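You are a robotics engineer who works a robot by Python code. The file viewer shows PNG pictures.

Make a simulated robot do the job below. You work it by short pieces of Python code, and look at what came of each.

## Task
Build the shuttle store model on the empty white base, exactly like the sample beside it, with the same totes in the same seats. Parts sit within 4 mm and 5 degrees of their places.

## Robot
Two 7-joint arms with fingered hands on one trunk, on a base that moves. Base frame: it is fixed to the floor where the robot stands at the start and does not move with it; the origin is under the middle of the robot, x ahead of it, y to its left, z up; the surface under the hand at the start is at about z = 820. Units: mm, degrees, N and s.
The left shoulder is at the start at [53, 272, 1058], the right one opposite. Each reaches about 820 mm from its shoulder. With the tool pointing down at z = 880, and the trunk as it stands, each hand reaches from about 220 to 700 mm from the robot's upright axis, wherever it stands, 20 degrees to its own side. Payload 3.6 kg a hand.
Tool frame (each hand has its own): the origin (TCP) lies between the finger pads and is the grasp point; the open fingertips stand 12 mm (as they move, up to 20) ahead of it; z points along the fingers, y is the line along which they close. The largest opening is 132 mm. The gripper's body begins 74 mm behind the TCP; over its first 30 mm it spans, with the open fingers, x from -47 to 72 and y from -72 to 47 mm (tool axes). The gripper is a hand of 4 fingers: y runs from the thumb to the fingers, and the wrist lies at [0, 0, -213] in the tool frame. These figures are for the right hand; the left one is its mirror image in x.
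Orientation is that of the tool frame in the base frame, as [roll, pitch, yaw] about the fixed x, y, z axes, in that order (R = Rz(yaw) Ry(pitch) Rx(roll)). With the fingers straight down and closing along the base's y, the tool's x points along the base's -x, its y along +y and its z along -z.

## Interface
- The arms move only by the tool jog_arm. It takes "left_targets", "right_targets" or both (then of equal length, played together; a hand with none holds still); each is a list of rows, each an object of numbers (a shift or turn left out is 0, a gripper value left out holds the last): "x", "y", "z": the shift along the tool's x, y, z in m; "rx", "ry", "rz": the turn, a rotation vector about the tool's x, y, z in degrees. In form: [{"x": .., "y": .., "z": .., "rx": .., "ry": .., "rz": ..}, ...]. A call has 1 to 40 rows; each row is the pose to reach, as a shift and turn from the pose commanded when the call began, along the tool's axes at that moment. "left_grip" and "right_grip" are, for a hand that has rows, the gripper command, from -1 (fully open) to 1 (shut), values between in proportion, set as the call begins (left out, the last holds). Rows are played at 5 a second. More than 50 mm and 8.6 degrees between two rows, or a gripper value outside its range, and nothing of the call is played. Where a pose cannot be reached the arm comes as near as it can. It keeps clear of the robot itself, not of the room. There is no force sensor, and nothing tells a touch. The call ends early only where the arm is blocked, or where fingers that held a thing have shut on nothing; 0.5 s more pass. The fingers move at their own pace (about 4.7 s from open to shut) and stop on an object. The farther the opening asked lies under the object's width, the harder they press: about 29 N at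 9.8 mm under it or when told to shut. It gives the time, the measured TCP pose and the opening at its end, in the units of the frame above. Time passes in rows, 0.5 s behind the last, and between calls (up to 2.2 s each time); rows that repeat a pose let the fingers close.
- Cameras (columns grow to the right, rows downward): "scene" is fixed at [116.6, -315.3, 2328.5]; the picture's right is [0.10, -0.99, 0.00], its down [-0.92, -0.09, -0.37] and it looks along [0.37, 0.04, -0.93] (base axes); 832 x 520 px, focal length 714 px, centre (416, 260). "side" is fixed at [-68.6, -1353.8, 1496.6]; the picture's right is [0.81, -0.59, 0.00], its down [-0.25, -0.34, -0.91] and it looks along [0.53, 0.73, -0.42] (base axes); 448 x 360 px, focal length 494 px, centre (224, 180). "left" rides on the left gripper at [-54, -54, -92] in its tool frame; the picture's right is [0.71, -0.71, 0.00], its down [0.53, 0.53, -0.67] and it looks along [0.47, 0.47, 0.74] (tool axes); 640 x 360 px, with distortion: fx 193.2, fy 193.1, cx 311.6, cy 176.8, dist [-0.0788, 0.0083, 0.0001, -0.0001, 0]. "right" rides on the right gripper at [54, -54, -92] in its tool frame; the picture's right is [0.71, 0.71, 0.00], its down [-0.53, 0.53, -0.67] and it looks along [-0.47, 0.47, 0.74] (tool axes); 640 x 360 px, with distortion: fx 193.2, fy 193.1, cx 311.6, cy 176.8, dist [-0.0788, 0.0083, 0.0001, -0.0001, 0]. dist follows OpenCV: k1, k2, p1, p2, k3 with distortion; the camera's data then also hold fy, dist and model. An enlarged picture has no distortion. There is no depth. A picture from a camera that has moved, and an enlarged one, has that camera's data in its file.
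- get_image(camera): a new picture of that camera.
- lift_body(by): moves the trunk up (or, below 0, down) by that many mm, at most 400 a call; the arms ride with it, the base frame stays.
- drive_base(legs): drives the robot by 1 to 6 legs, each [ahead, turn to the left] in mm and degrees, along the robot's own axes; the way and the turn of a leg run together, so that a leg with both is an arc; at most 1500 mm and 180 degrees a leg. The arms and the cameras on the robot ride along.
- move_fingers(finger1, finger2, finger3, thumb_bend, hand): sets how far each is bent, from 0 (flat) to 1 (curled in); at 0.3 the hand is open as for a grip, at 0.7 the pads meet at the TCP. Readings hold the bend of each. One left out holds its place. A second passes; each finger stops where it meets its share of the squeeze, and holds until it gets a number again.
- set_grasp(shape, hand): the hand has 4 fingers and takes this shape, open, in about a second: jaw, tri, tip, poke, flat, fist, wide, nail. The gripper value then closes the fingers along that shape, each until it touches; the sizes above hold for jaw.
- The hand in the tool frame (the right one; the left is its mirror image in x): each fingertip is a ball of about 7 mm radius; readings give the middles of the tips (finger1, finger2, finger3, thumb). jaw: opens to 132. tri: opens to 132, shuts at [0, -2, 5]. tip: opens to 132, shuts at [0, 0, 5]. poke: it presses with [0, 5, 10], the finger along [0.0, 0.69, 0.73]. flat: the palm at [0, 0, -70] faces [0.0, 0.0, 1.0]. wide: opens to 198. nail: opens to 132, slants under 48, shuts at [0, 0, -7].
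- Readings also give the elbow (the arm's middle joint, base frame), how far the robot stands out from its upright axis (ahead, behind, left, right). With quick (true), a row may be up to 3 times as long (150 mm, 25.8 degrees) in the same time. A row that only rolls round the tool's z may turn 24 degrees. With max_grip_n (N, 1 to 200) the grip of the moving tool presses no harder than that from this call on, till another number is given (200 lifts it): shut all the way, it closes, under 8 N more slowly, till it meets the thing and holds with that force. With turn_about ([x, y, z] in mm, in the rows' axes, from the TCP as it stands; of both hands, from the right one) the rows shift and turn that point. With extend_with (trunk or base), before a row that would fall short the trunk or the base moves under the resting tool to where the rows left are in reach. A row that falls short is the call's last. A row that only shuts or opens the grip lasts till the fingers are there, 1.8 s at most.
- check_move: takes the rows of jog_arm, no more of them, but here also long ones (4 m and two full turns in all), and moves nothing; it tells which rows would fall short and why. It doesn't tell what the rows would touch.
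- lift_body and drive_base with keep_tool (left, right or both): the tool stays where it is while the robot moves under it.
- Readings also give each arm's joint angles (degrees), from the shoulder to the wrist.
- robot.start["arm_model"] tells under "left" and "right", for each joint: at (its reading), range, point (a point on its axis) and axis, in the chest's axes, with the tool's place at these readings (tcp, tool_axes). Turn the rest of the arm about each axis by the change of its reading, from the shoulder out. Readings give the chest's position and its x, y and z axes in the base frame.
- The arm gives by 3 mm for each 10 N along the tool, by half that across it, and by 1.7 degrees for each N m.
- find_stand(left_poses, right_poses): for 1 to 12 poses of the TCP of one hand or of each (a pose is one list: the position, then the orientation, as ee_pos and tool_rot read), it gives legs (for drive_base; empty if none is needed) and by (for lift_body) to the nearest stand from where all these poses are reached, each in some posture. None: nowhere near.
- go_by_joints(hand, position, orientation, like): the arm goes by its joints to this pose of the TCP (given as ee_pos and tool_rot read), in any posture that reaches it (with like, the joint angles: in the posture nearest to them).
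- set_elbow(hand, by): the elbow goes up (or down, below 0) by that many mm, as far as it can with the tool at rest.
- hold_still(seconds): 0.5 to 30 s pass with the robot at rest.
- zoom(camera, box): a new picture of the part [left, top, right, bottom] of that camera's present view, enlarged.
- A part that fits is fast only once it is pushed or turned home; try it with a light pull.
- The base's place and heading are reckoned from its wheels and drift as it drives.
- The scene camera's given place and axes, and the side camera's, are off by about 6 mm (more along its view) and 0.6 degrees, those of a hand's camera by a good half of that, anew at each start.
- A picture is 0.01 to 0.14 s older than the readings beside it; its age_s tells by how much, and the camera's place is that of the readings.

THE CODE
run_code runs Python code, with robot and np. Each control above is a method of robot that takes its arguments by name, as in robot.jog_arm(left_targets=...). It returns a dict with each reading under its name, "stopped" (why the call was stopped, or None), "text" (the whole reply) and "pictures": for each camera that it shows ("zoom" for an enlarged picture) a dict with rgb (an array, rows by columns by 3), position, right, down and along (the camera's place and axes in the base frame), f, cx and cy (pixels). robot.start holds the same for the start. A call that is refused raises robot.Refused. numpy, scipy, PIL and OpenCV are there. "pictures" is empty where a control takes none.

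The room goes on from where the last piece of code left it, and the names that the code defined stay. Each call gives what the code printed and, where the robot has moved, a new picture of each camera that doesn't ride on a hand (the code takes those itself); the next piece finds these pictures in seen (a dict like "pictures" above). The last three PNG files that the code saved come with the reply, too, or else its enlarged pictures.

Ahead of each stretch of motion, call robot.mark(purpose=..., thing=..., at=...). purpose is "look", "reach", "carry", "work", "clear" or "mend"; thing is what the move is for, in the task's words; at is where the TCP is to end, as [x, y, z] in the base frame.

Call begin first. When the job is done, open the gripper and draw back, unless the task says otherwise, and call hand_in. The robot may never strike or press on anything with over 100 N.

Request:
begin()

```text
The code runs in /workdir/runs/start0.
clock: 0.0
left_ee_pos: [414.9, 54.7, 1237.1]
left_tool_rot: [180.0, 0.0, 179.9]
left_finger_gap: 131.9
left_shape: jaw
left_bend: [0.3, 0.3, 0.3, 0.3]
left_fingertips: [[-73.0, 0.5, 5.1], [-0.2, 73.0, 4.9], [73.7, -0.7, 5.0], [-0.3, -73.7, 4.4]]
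left_joint angles: [149.4, 30.5, -100.1, 45.3, -36.5, 115.3, -40.0]
left_elbow: [238.4, 237.0, 1306.1]
right_ee_pos: [452.8, -362.8, 1203.0]
right_tool_rot: [-180.0, -0.2, 180.0]
right_finger_gap: 131.8
right_shape: jaw
right_bend: [0.3, 0.3, 0.3, 0.3]
right_fingertips: [[71.6, 0.1, 5.7], [0.8, 71.4, 4.5], [-72.1, 0.5, 5.0], [0.6, -73.1, 4.6]]
right_joint angles: [146.4, 67.5, -113.1, 62.2, -51.3, 115.2, 111.1]
right_elbow: [206.5, -433.4, 1280.1]
trunk travel left (down, up): [-301.0, 374.0]
robot x, y, heading: [2.8, -0.6, -0.3]
stands out: [532.0, 250.0, 334.0, 506.0]
chest position: [21.2, 0.1, 1024.5]
chest axes: [[0.9955, 0.0, -0.0952], [0.0, 1.0, 0.0], [0.0952, 0.0, 0.9955]]
at 0 s; pictures: scene, side
```

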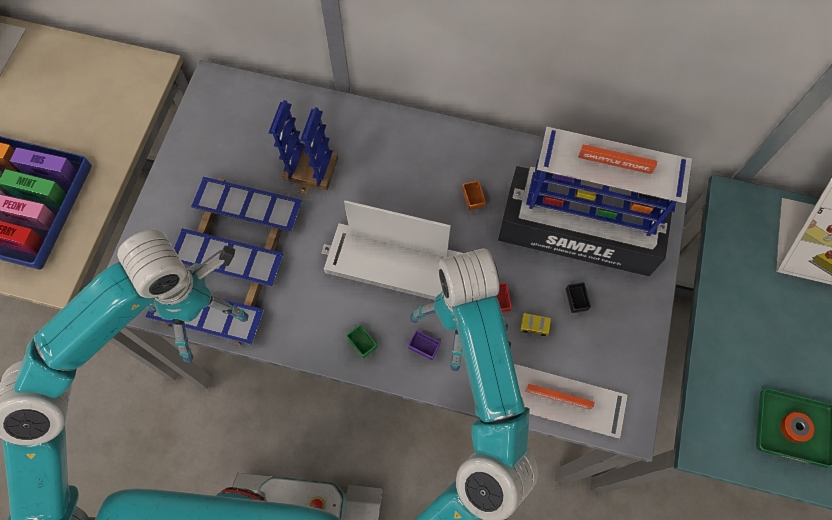

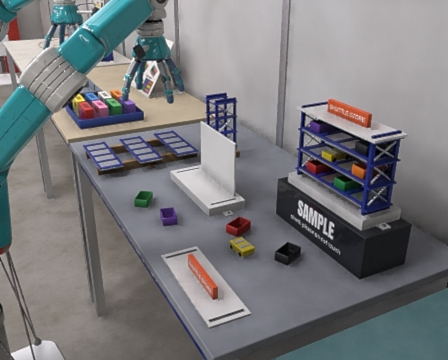

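```python
from PIL import Image
import json
def save(p,name):
    Image.fromarray(p['rgb']).save(name)
print(robot.start.keys())
for k,v in robot.start['pictures'].items():
    print(k,{a:(b if a!='rgb' else b.shape) for a,b in v.items()})
z=robot.zoom(camera='scene',box=[490,110,710,290]); p=z['pictures']['zoom']; print({a:(b if a!='rgb' else b.shape) for a,b in p.items()}); save(p,'a.png')
z=robot.zoom(camera='side',box=[270,85,420,245]); p=z['pictures']['zoom']; print({a:(b if a!='rgb' else b.shape) for a,b in p.items()});save(p,'b.png')
z=robot.zoom(camera='scene',box=[140,80,460,360]); p=z['pictures']['zoom']; save(p,'c.png')
print(robot.start['arm_model'])
```

```text
dict_keys(['stopped', 'text', 'clock', 'left_ee_pos', 'left_tool_rot', 'left_finger_gap', 'left_shape', 'left_bend', 'left_fingertips', 'left_joint angles', 'left_elbow', 'right_ee_pos', 'right_tool_rot', 'right_finger_gap', 'right_shape', 'right_bend', 'right_fingertips', 'right_joint angles', 'right_elbow', 'trunk travel left (down, up)', 'robot x, y, heading', 'stands out', 'chest position', 'chest axes', 'pictures', 'arm_model'])
scene {'position': array([ 116.6, -315.3, 2328.5]), 'right': array([ 0.1004, -0.9949,  0.    ]), 'down': array([-0.9246, -0.0933, -0.3694]), 'along': array([ 0.3675,  0.0371, -0.9293]), 'f': 714.3, 'cx': 416.0, 'cy': 260.0, 'age_s': 0.091, 'rgb': (520, 832, 3)}
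right {'position': array([ 396.5, -417.6, 1295. ]), 'right': array([-0.7077,  0.7065,  0.0012]), 'down': array([0.5268, 0.5266, 0.6672]), 'along': array([ 0.4707,  0.4728, -0.7449]), 'f': 193.2, 'cx': 311.6, 'cy': 176.8, 'fy': 193.1, 'dist': array([-0.0788,  0.0083,  0.0001, -0.0001,  0.    ]), 'model': 'radial', 'age_s': 0.093, 'rgb': (360, 640, 3)}
left {'position': array([4.6940e+02, 4.0000e-01, 1.3298e+03]), 'right': array([-0.708 , -0.7062, -0.0016]), 'down': array([-0.5263,  0.5262,  0.6679]), 'along': array([-0.4708,  0.4738, -0.7442]), 'f': 193.2, 'cx': 311.6, 'cy': 176.8, 'fy': 193.1, 'dist': array([-0.0788,  0.0083,  0.0001, -0.0001,  0.    ]), 'model': 'radial', 'age_s': 0.085, 'rgb': (360, 640, 3)}
side {'position': array([  -68.6, -1353.8,  1496.6]), 'right': array([ 0.8094, -0.5873,  0.    ]), 'down': array([-0.2485, -0.3425, -0.9061]), 'along': array([ 0.5321,  0.7334, -0.4231]), 'f': 494.5, 'cx': 224.0, 'cy': 180.0, 'age_s': 0.083, 'rgb': (360, 448, 3)}
{'position': array([ 116.6, -315.3, 2328.5]), 'right': array([ 0.1004, -0.9949,  0.    ]), 'down': array([-0.9246, -0.0933, -0.3694]), 'along': array([ 0.3675,  0.0371, -0.9293]), 'f': 2063.7, 'cx': -115.6, 'cy': 433.3, 'age_s': 0.091, 'rgb': (520, 832, 3)}
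{'position': array([  -68.6, -1353.8,  1496.6]), 'right': array([ 0.8094, -0.5873,  0.    ]), 'down': array([-0.2485, -0.3425, -0.9061]), 'along': array([ 0.5321,  0.7334, -0.4231]), 'f': 1112.7, 'cx': -48.2, 'cy': 213.8, 'age_s': 0.083, 'rgb': (360, 448, 3)}
{'left': {'at': [149.4, 30.46, -100.14, 45.3, -36.54, 115.26, -40.03], 'range': [[-66.0, 170.0], [-23.0, 147.0], [-147.0, 147.0], [2.0, 144.0], [-164.0, 164.0], [-115.0, 115.0], [-172.0, 172.0]], 'point': [[19.0, 214.6, 1.4], [29.2, 271.6, 37.2], [75.5, 269.0, 118.5], [191.3, 235.2, 302.8], [245.6, 190.2, 368.9], [350.9, 54.6, 463.2], [356.2, 54.6, 408.4]], 'axis': [[0.0003, -0.9554, -0.2955], [-0.8612, -0.1504, 0.4856], [-0.4947, 0.0283, -0.8686], [0.8271, 0.3221, -0.4606], [-0.5376, 0.6925, -0.4811], [0.7622, 0.6431, 0.074], [-0.0969, 0.0002, 0.9953]], 'slides': [False, False, False, False, False, False, False], 'tcp': [371.5, 54.5, 251.3], 'tool_axes': [[-0.9953, 0.0, -0.0969], [0.0, 1.0, -0.0002], [0.0969, -0.0002, -0.9953]]}, 'right': {'at': [146.4, 67.5, -113.07, 62.24, -51.32, 115.23, 111.06], 'range': [[-66.0, 170.0], [-23.0, 147.0], [-147.0, 147.0], [2.0, 144.0], [-164.0, 164.0], [-115.0, 115.0], [-172.0, 172.0]], 'point': [[19.0, -214.5, 1.4], [30.1, -271.7, 36.7], [63.1, -325.8, 105.5], [161.1, -432.4, 271.6], [234.1, -426.5, 334.6], [390.7, -362.8, 433.5], [396.0, -362.8, 378.7]], 'axis': [[-0.0003, -0.9553, 0.2956], [0.8333, -0.1636, -0.528], [0.3528, -0.5779, 0.7359], [-0.6, 0.4638, 0.6518], [0.7997, 0.3251, 0.5048], [-0.3577, 0.9332, -0.0344], [0.0953, -0.0001, -0.9954]], 'slides': [False, False, False, False, False, False, False], 'tcp': [411.0, -362.8, 221.6], 'tool_axes': [[-0.9954, 0.0, -0.0953], [0.0, 1.0, -0.0002], [0.0953, -0.0001, -0.9954]]}}
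at 0 s; pictures: a.png, b.png, c.png
```

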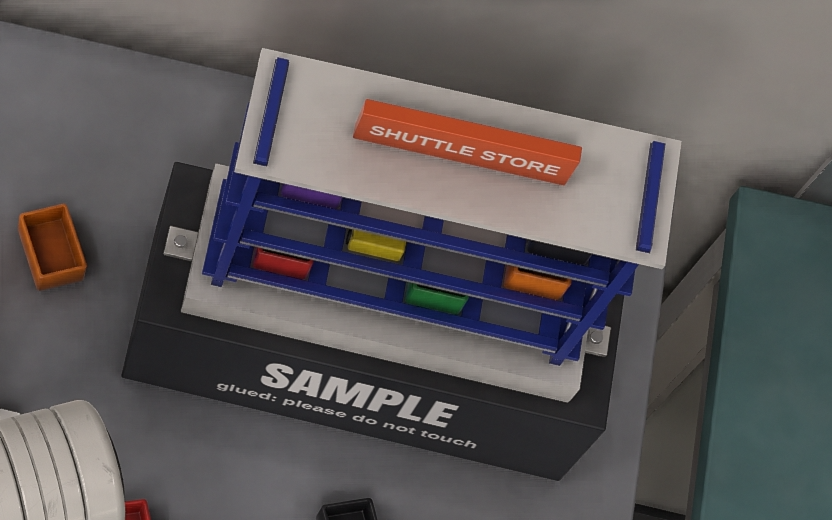

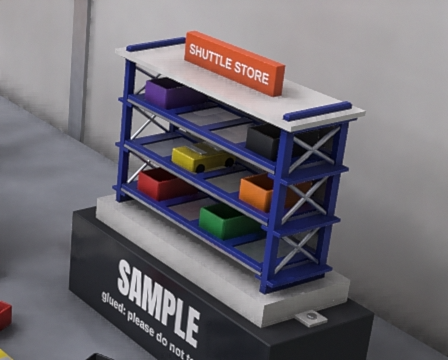

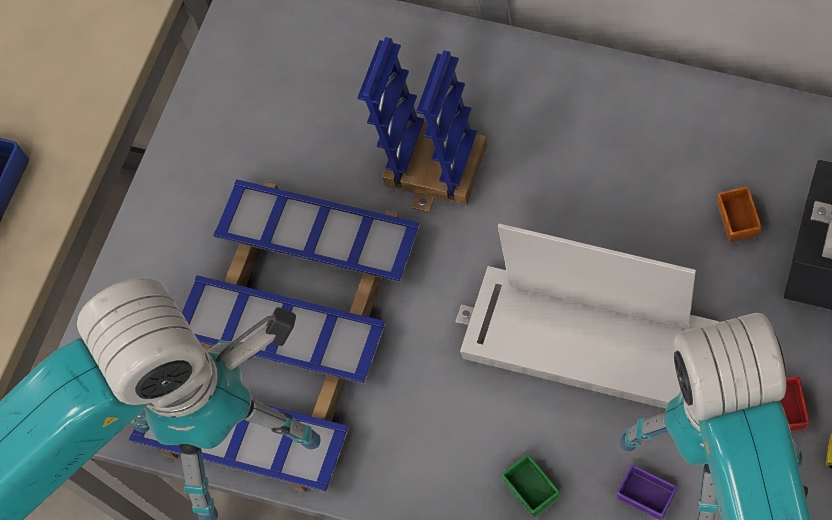

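```python
def Z(cam,box,name=None):
    p=robot.zoom(camera=cam,box=box)['pictures']['zoom']
    if name: save(p,name)
    return p
def up(p,name,k=2):
    im=Image.fromarray(p['rgb']); im.resize((im.width*k,im.height*k),Image.LANCZOS).save(name)
p1=Z('side',[285,95,360,155]);p2=Z('side',[340,105,415,165]);p3=Z('side',[285,145,360,205]);p4=Z('side',[340,170,415,230])
im=np.vstack([np.hstack([p1['rgb'],p2['rgb']]),np.hstack([p3['rgb'],p4['rgb']])]); Image.fromarray(im).resize((1344,1080),Image.LANCZOS).save('a.png')
p1=Z('side',[185,88,260,148]);p2=Z('side',[165,115,265,215]);p3=Z('side',[75,120,150,180]);p4=Z('side',[135,120,210,180])
im=np.vstack([np.hstack([p1['rgb'],p2['rgb']]),np.hstack([p3['rgb'],p4['rgb']])]); Image.fromarray(im).resize((1344,1080),Image.LANCZOS).save('b.png')
up(Z('scene',[230,92,390,202]),'c.png')
```

```text
at 0 s; pictures: a.png, b.png, c.png
```

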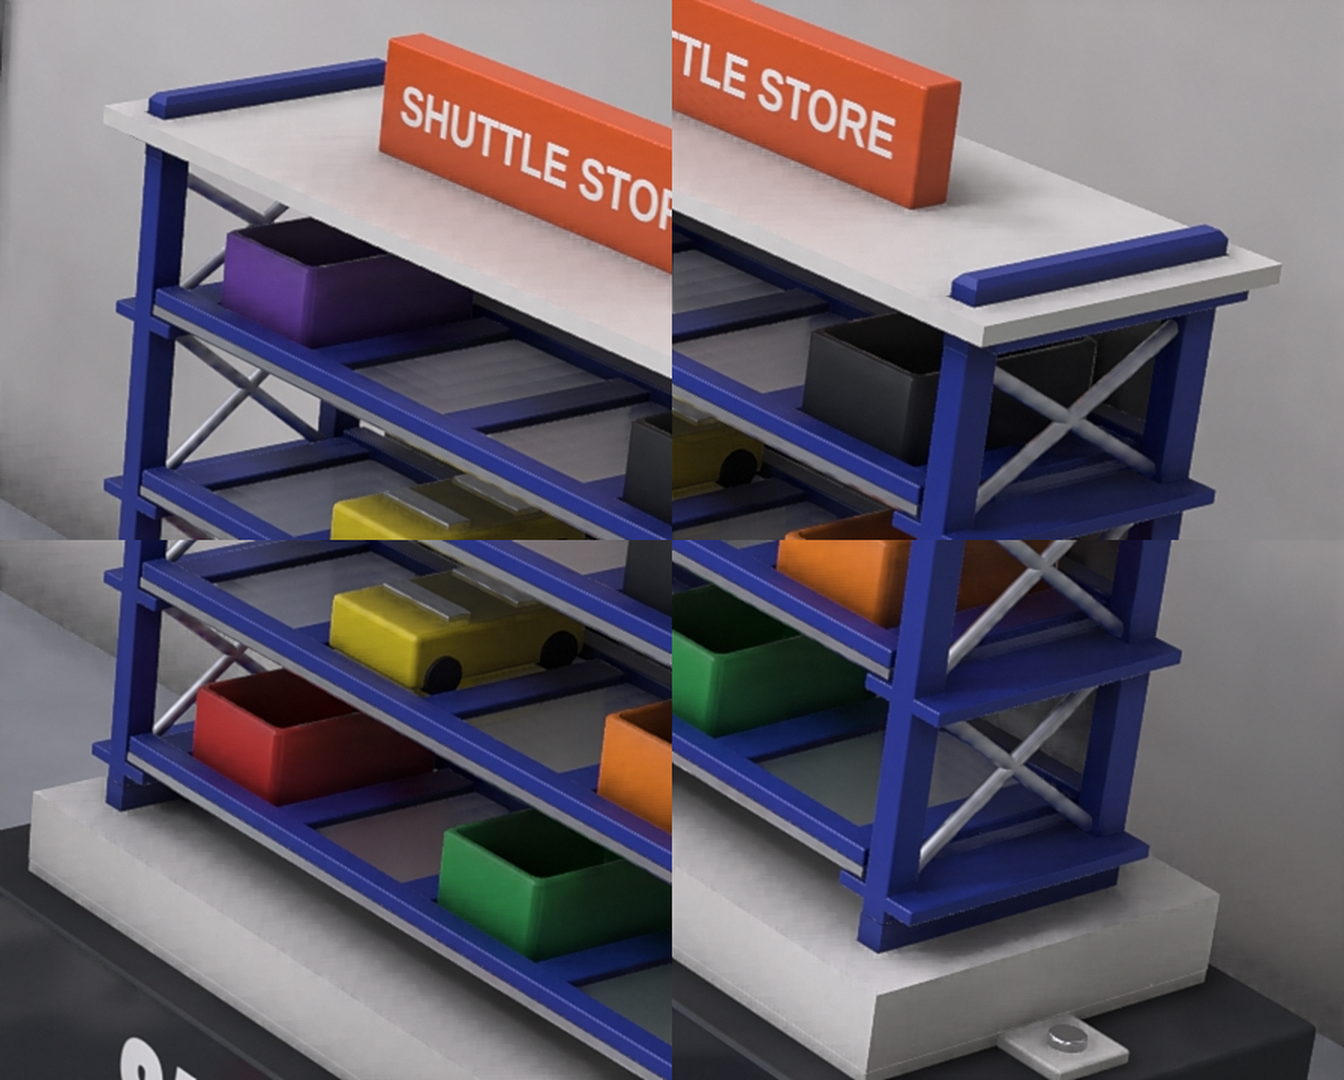

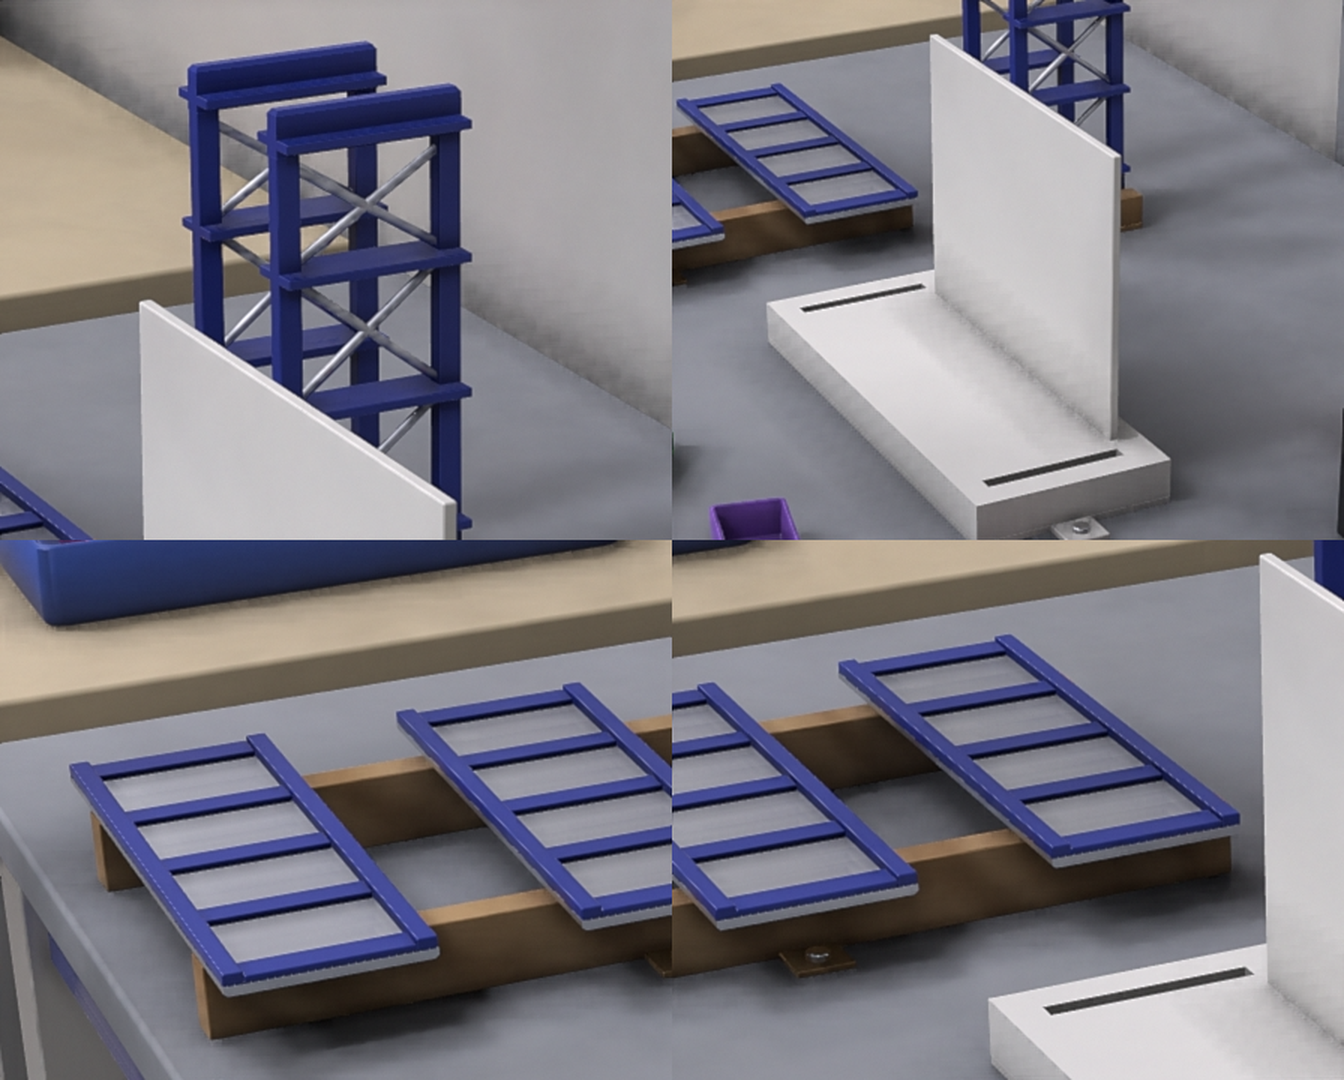

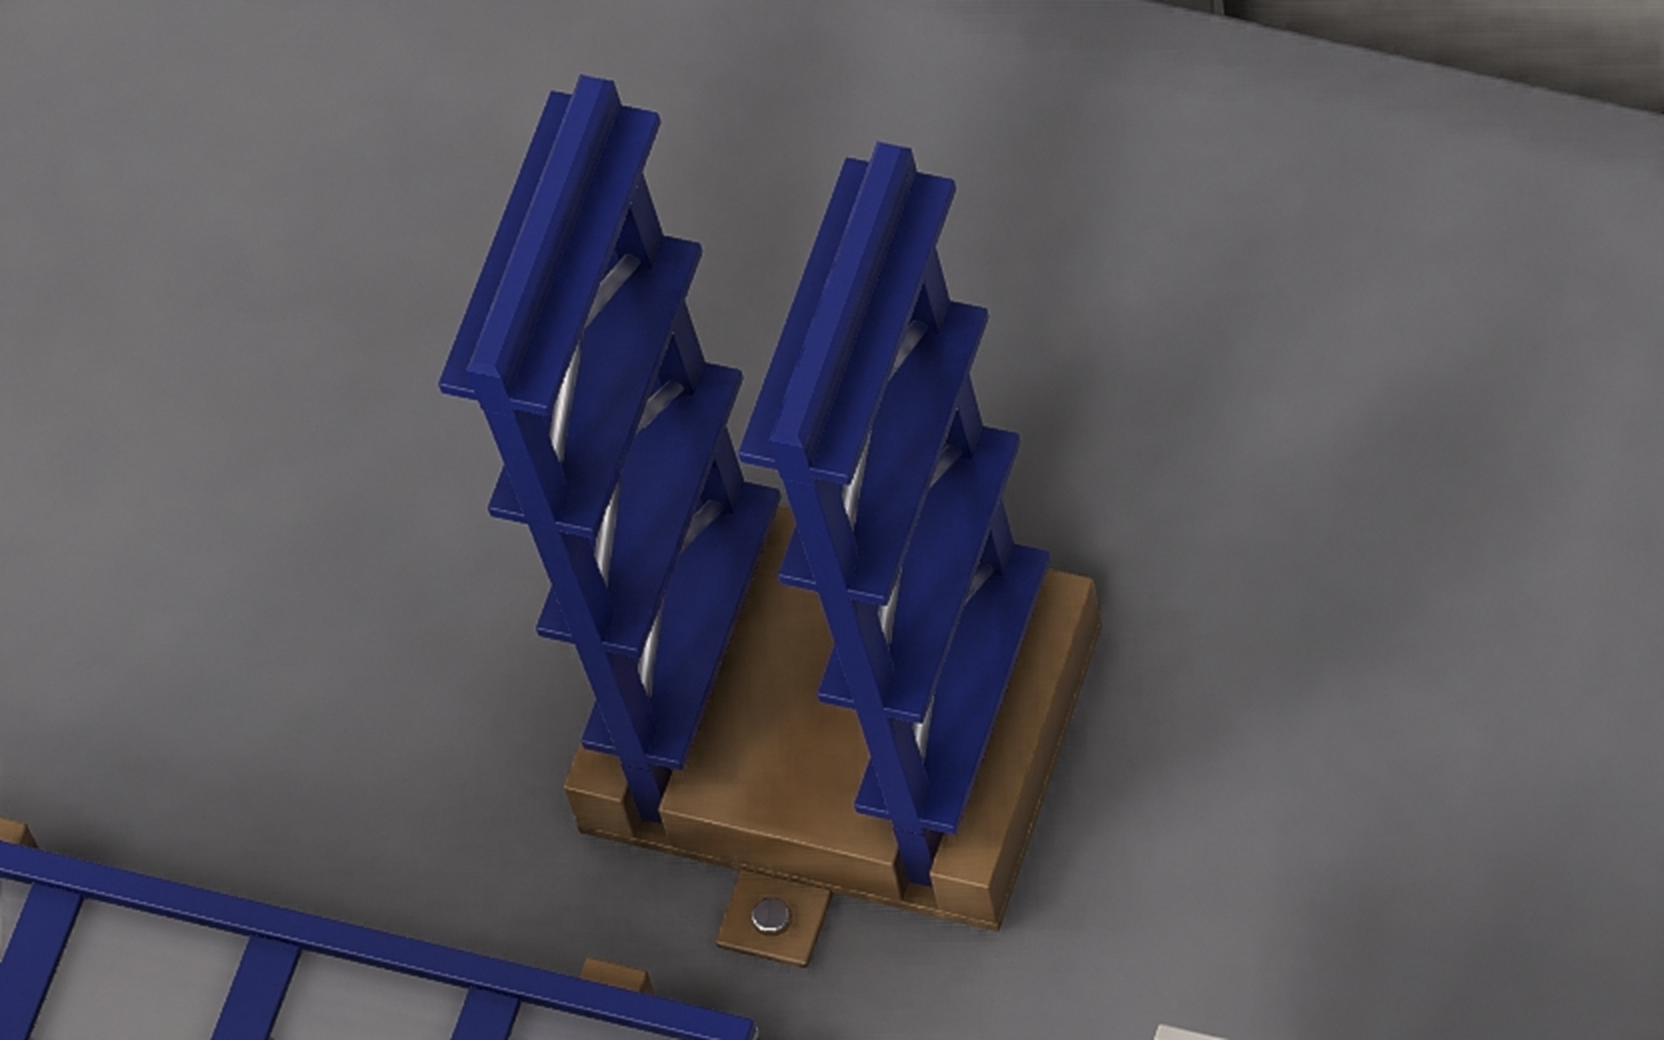

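```python
def G(cam): return robot.get_image(camera=cam)['pictures'][cam]
l=G('left'); r=G('right')
Image.fromarray(np.vstack([l['rgb'],r['rgb']])).resize((1280,1440),Image.LANCZOS).save('a.png')
up(Z('scene',[100,220,320,370]),'b.png')
up(Z('scene',[330,260,650,450]),'c.png')
```

```text
at 0 s; pictures: a.png, b.png, c.png
```

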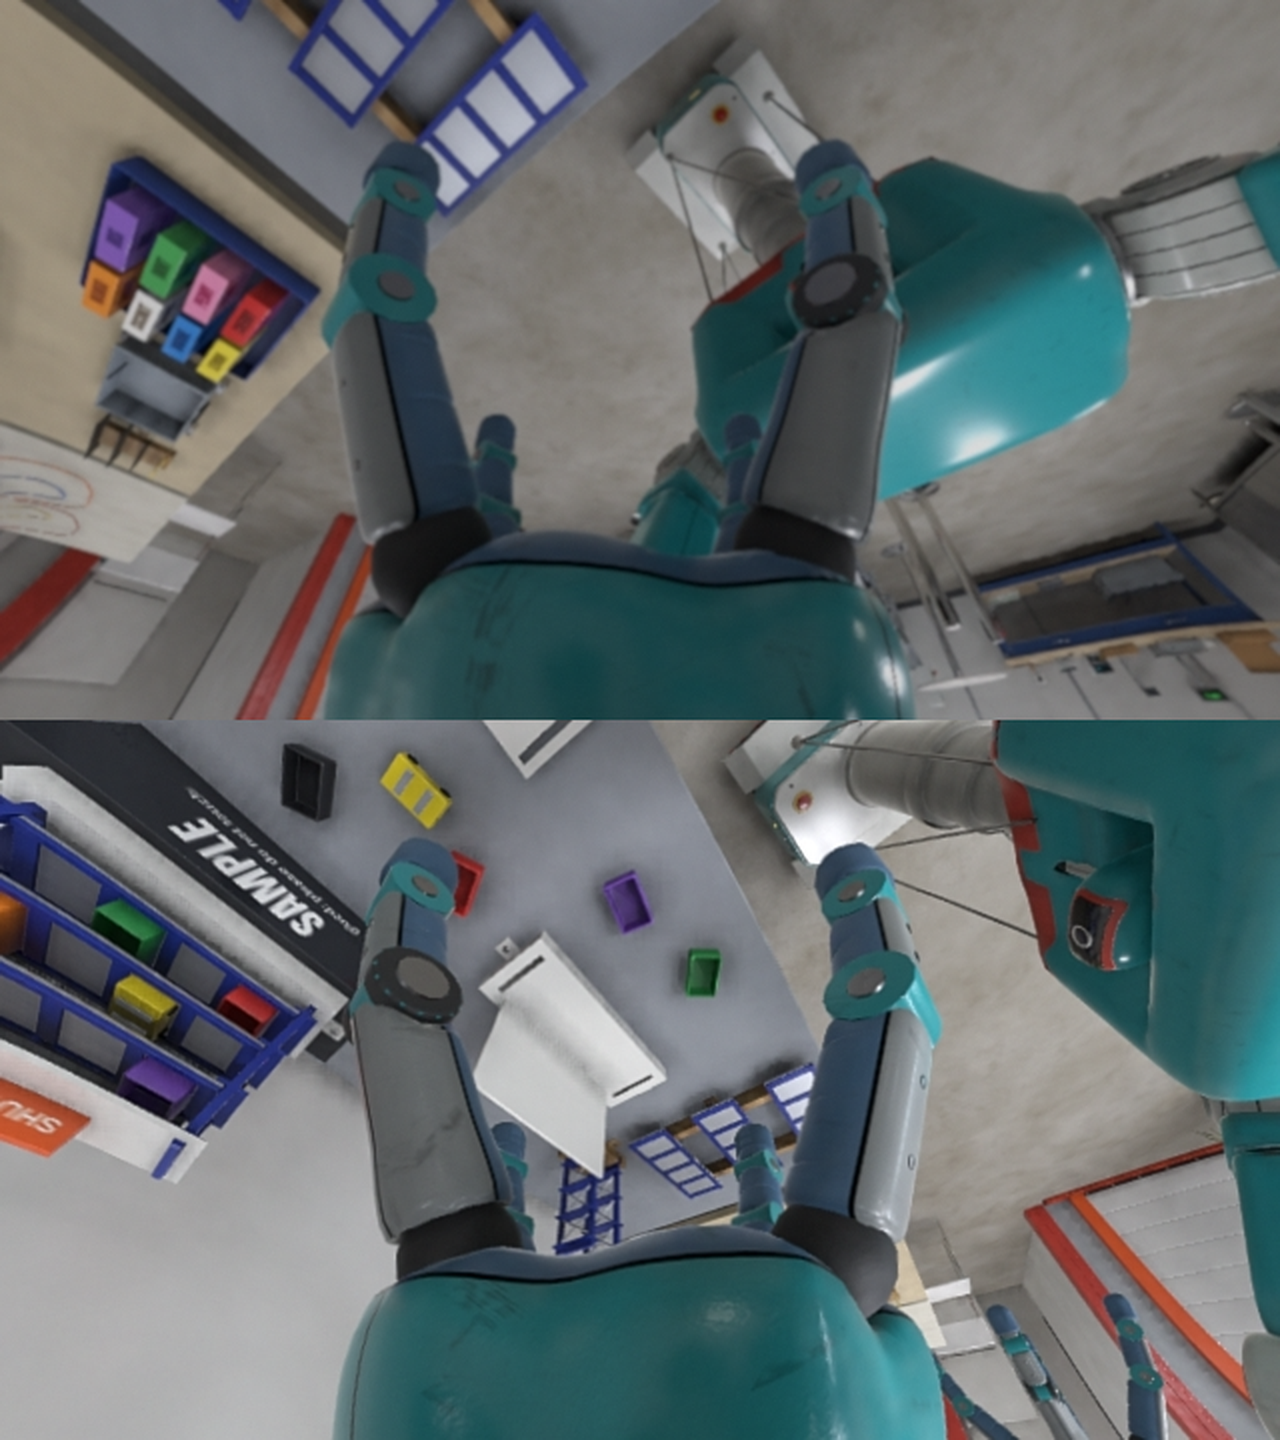

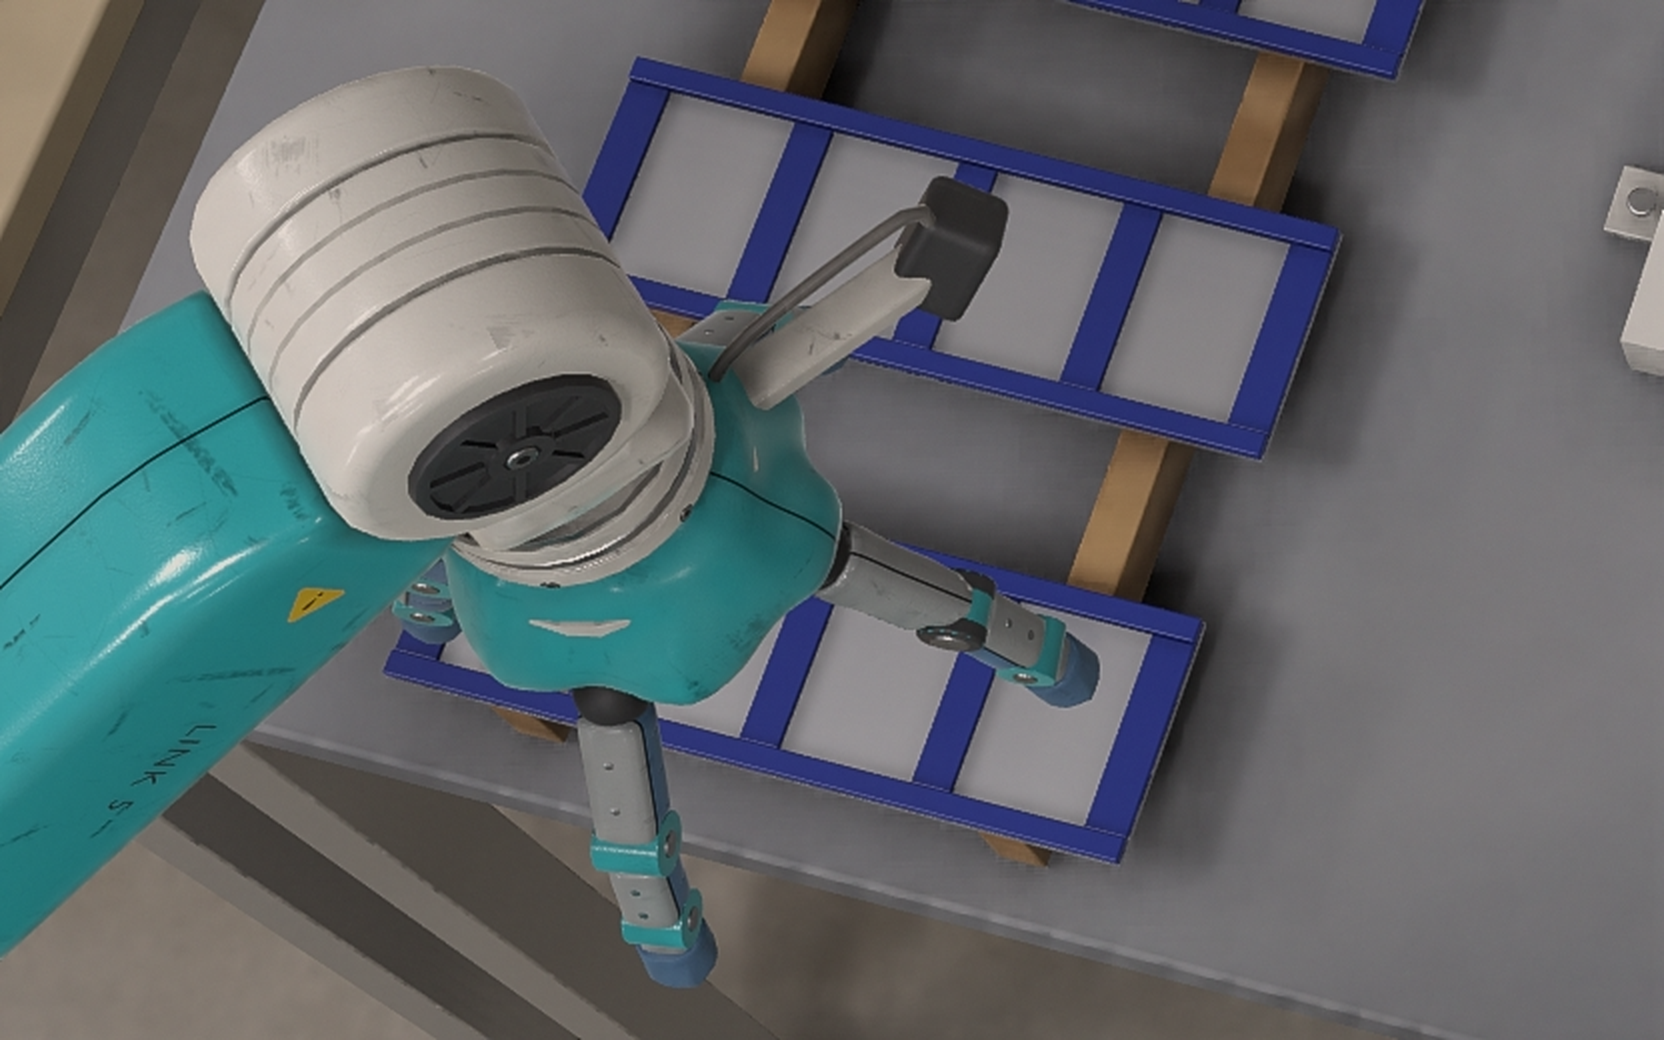

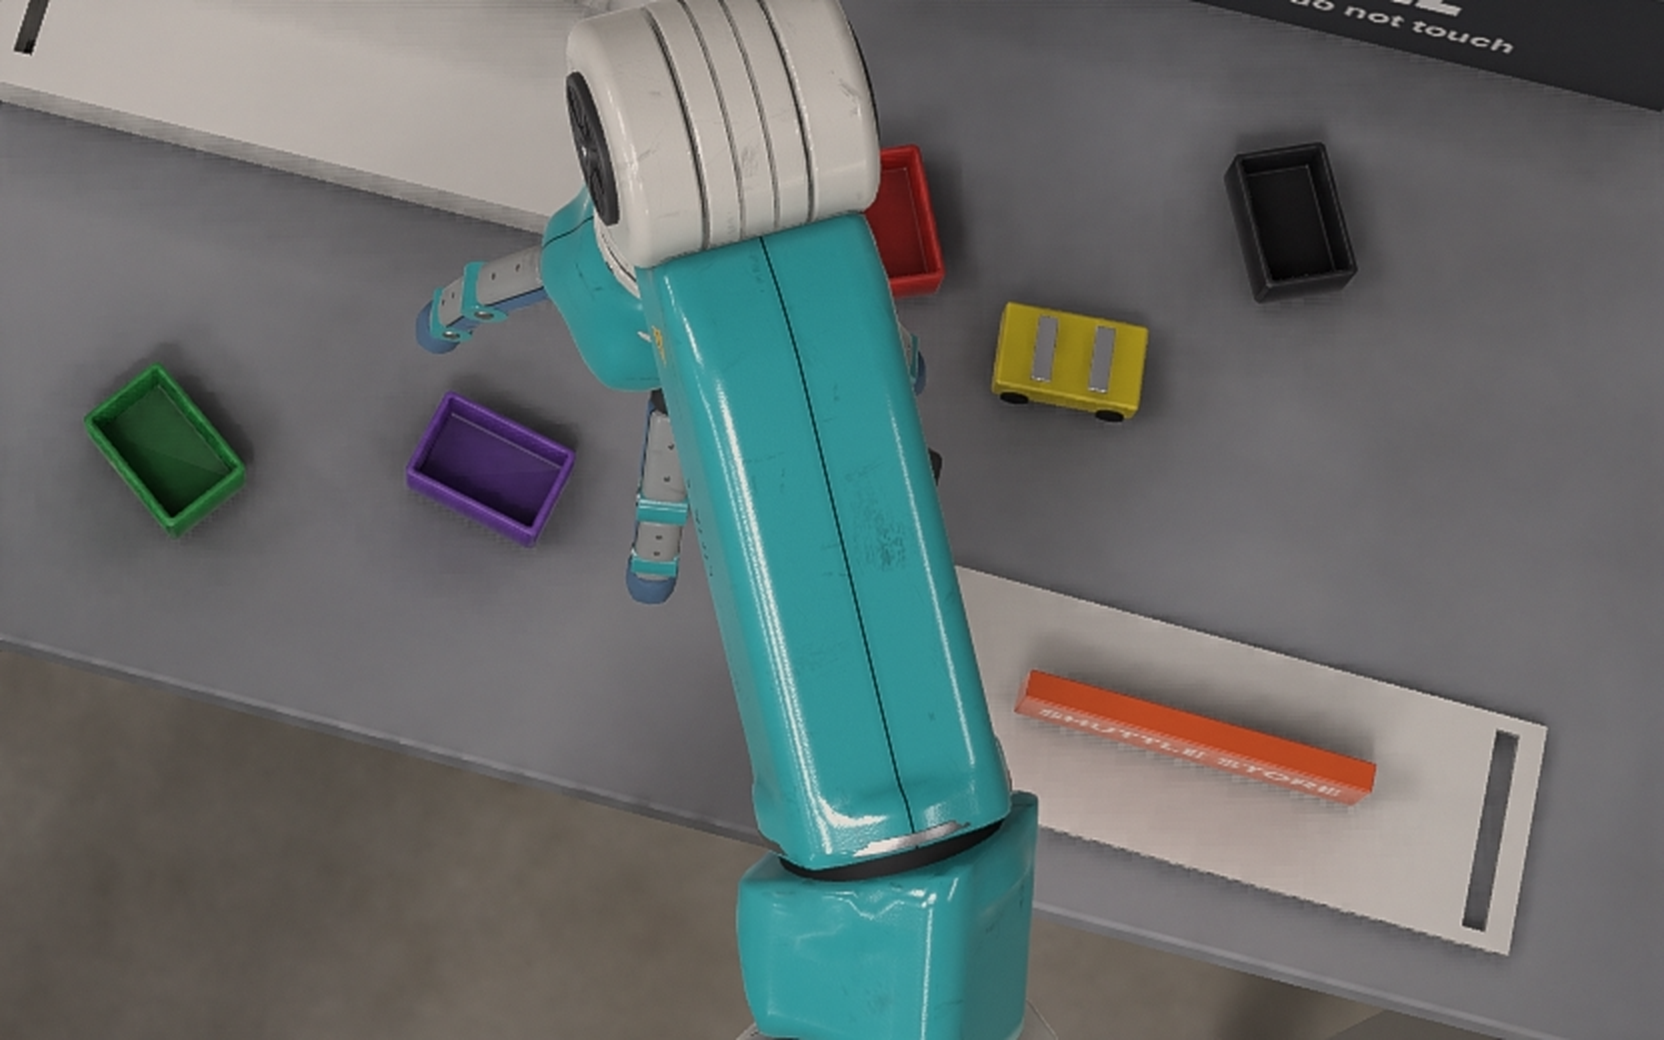

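```python
import cv2
from scipy.spatial.transform import Rotation as Rot
from scipy.optimize import least_squares
np.set_printoptions(precision=1,suppress=True,linewidth=160)
PIC={}
def V(cam,box,key,k=2,name=None):
    p=dict(robot.zoom(camera=cam,box=box)['pictures']['zoom'])
    im=Image.fromarray(p['rgb']); im=im.resize((int(im.width*k),int(im.height*k)),Image.LANCZOS)
    p['rgb']=np.array(im); 
    for a in ('f','cx','cy'): p[a]=p[a]*k
    if 'fy' in p: p['fy']*=k
    p['cam']=cam; PIC[key]=p
    im.save(name or key+'.png'); return p
def ray(p,uv):
    d=p['along']+p['right']*(uv[0]-p['cx'])/p['f']+p['down']*(uv[1]-p['cy'])/p.get('fy',p['f'])
    return np.array(p['position'],float),d/np.linalg.norm(d)
def proj(p,X):
    X=np.array(X,float)-p['position']
    return np.stack([p['cx']+p['f']*(X@p['right'])/(X@p['along']),p['cy']+p.get('fy',p['f'])*(X@p['down'])/(X@p['along'])],-1)
def onz(p,uv,z):
    o,d=ray(p,uv); return o+d*(z-o[2])/d[2]
def tri(obs):
    A=np.zeros((3,3));b=np.zeros(3)
    rs=[ray(p,uv) for p,uv in obs]
    for o,d in rs:
        M=np.eye(3)-np.outer(d,d);A+=M;b+=M@o
    X=np.linalg.solve(A,b)
    return X,[round(float(np.linalg.norm(np.cross(X-o,d))),1) for o,d in rs]
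V('scene',[312,195,462,295],'s_base');V('side',[160,117,260,222],'d_base',3);V('right',[225,90,345,240],'r_base',2.5)
print({a:b for a,b in PIC['r_base'].items() if a!='rgb'})
```

```text
{'position': array([ 396.5, -417.6, 1295. ]), 'right': array([-0.7,  0.7,  0. ]), 'down': array([0.5, 0.5, 0.7]), 'along': array([ 0.5,  0.5, -0.7]), 'f': 1120.5, 'cx': 960.5, 'cy': 520.0, 'age_s': 0.093, 'cam': 'right'}
at 0 s; pictures: s_base.png, d_base.png, r_base.png
```

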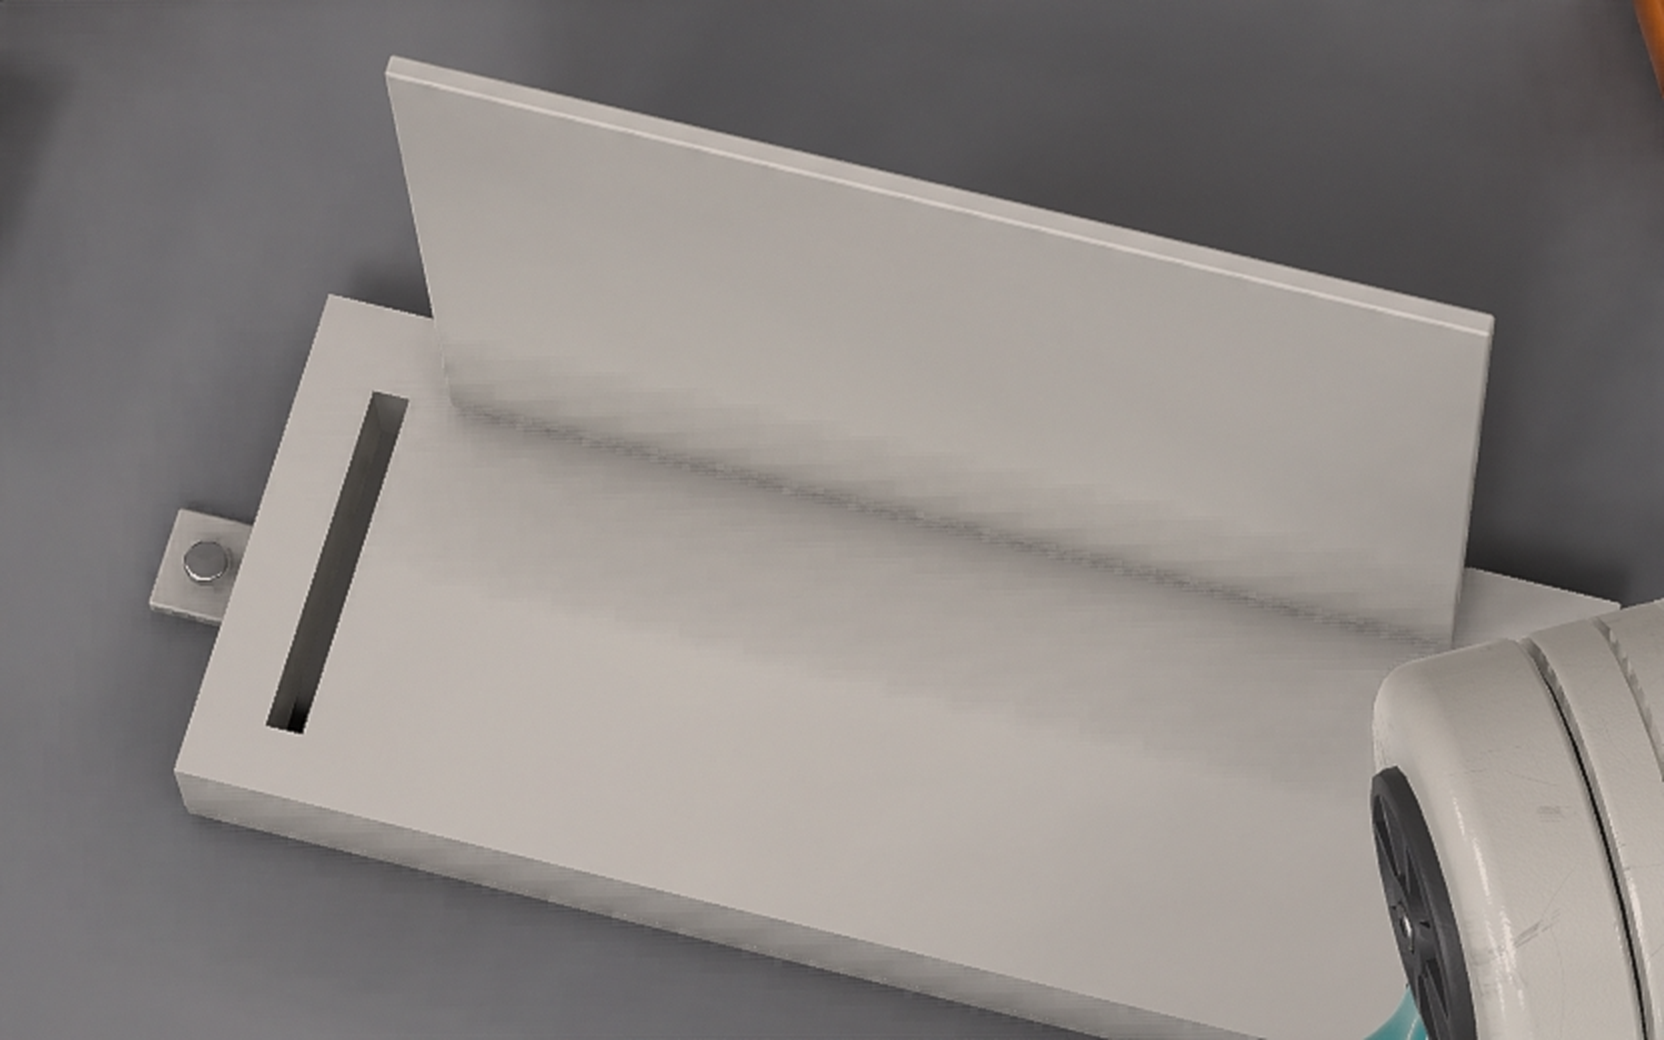

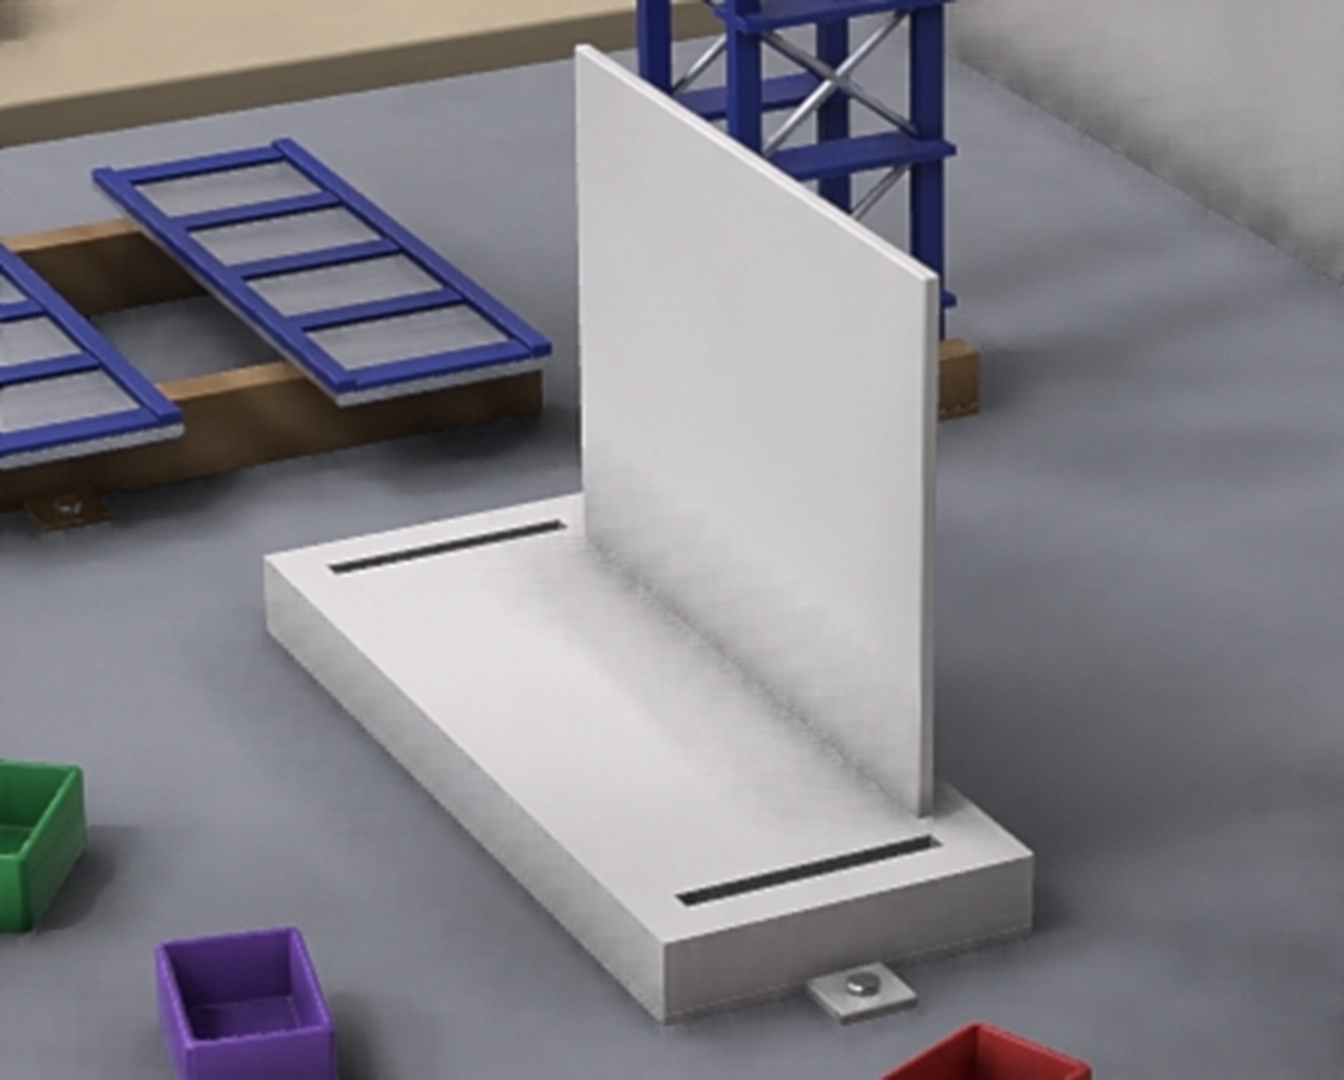

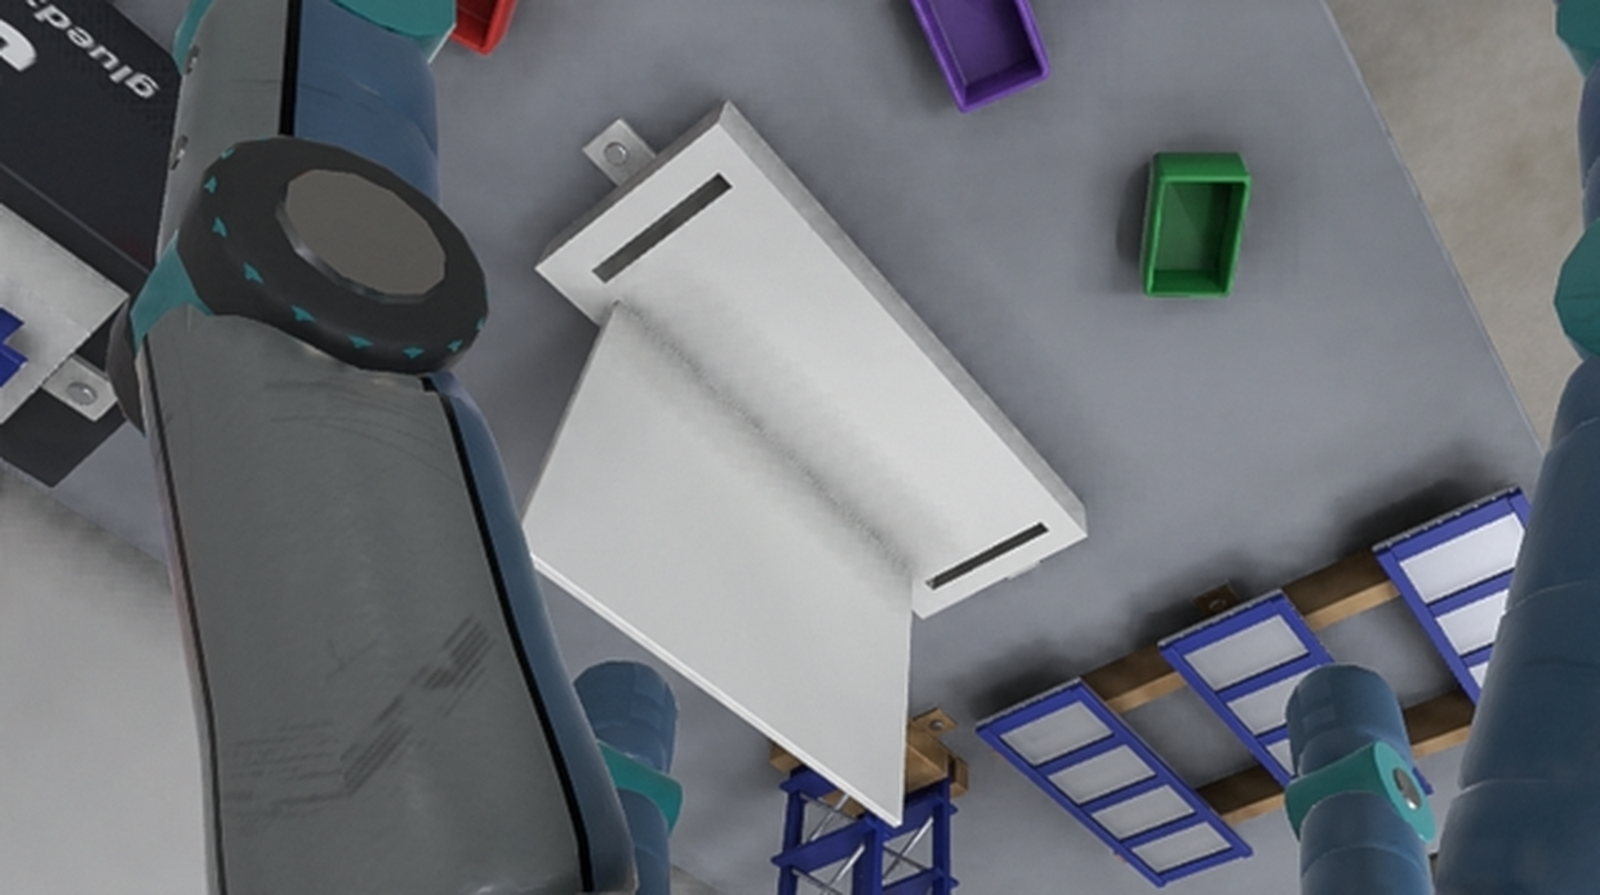

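```python
OBS=[]
def add(key,**kw):
    for n,uv in kw.items(): OBS.append((key,n,np.array(uv,float)))
add('s_base',BFL=(174,770),BBL=(329,294),BBR=(1620,604),BFLb=(187,811),SLfo=(266,725),SLfi=(303,734),SLbo=(373,391),SLbi=(409,399),WL=(386,73),WR=(1490,336))
add('d_base',BFL=(264,558),BFLb=(267,632),BFR=(665,942),BFRb=(665,1022),BBR=(1033,853),BBRb=(1031,932),SLfo=(326,567),SLfi=(335,575),SLbo=(560,519),SLbi=(569,527),SRfi=(675,896),SRfo=(687,907),SRbi=(931,835),SRbo=(944,845),WL=(575,47),WR=(924,280))
add('r_base',BFL=(1087,536),BBL=(922,619),BFR=(718,122),BFRb=(728,99),BBR=(536,267),SRfo=(721,173),SRfi=(733,186),SRbo=(592,271),SRbi=(605,283),SLfi=(1041,522),SLfo=(1049,530),SLbi=(925,583),SLbo=(933,590),WL=(901,824))
V('scene',[140,170,320,350],'s_deck');V('side',[78,115,203,185],'d_deck',3.5);V('left',[100,0,310,115],'l_deck',2.5)
```

```text
at 0 s; pictures: s_deck.png, d_deck.png, l_deck.png
```

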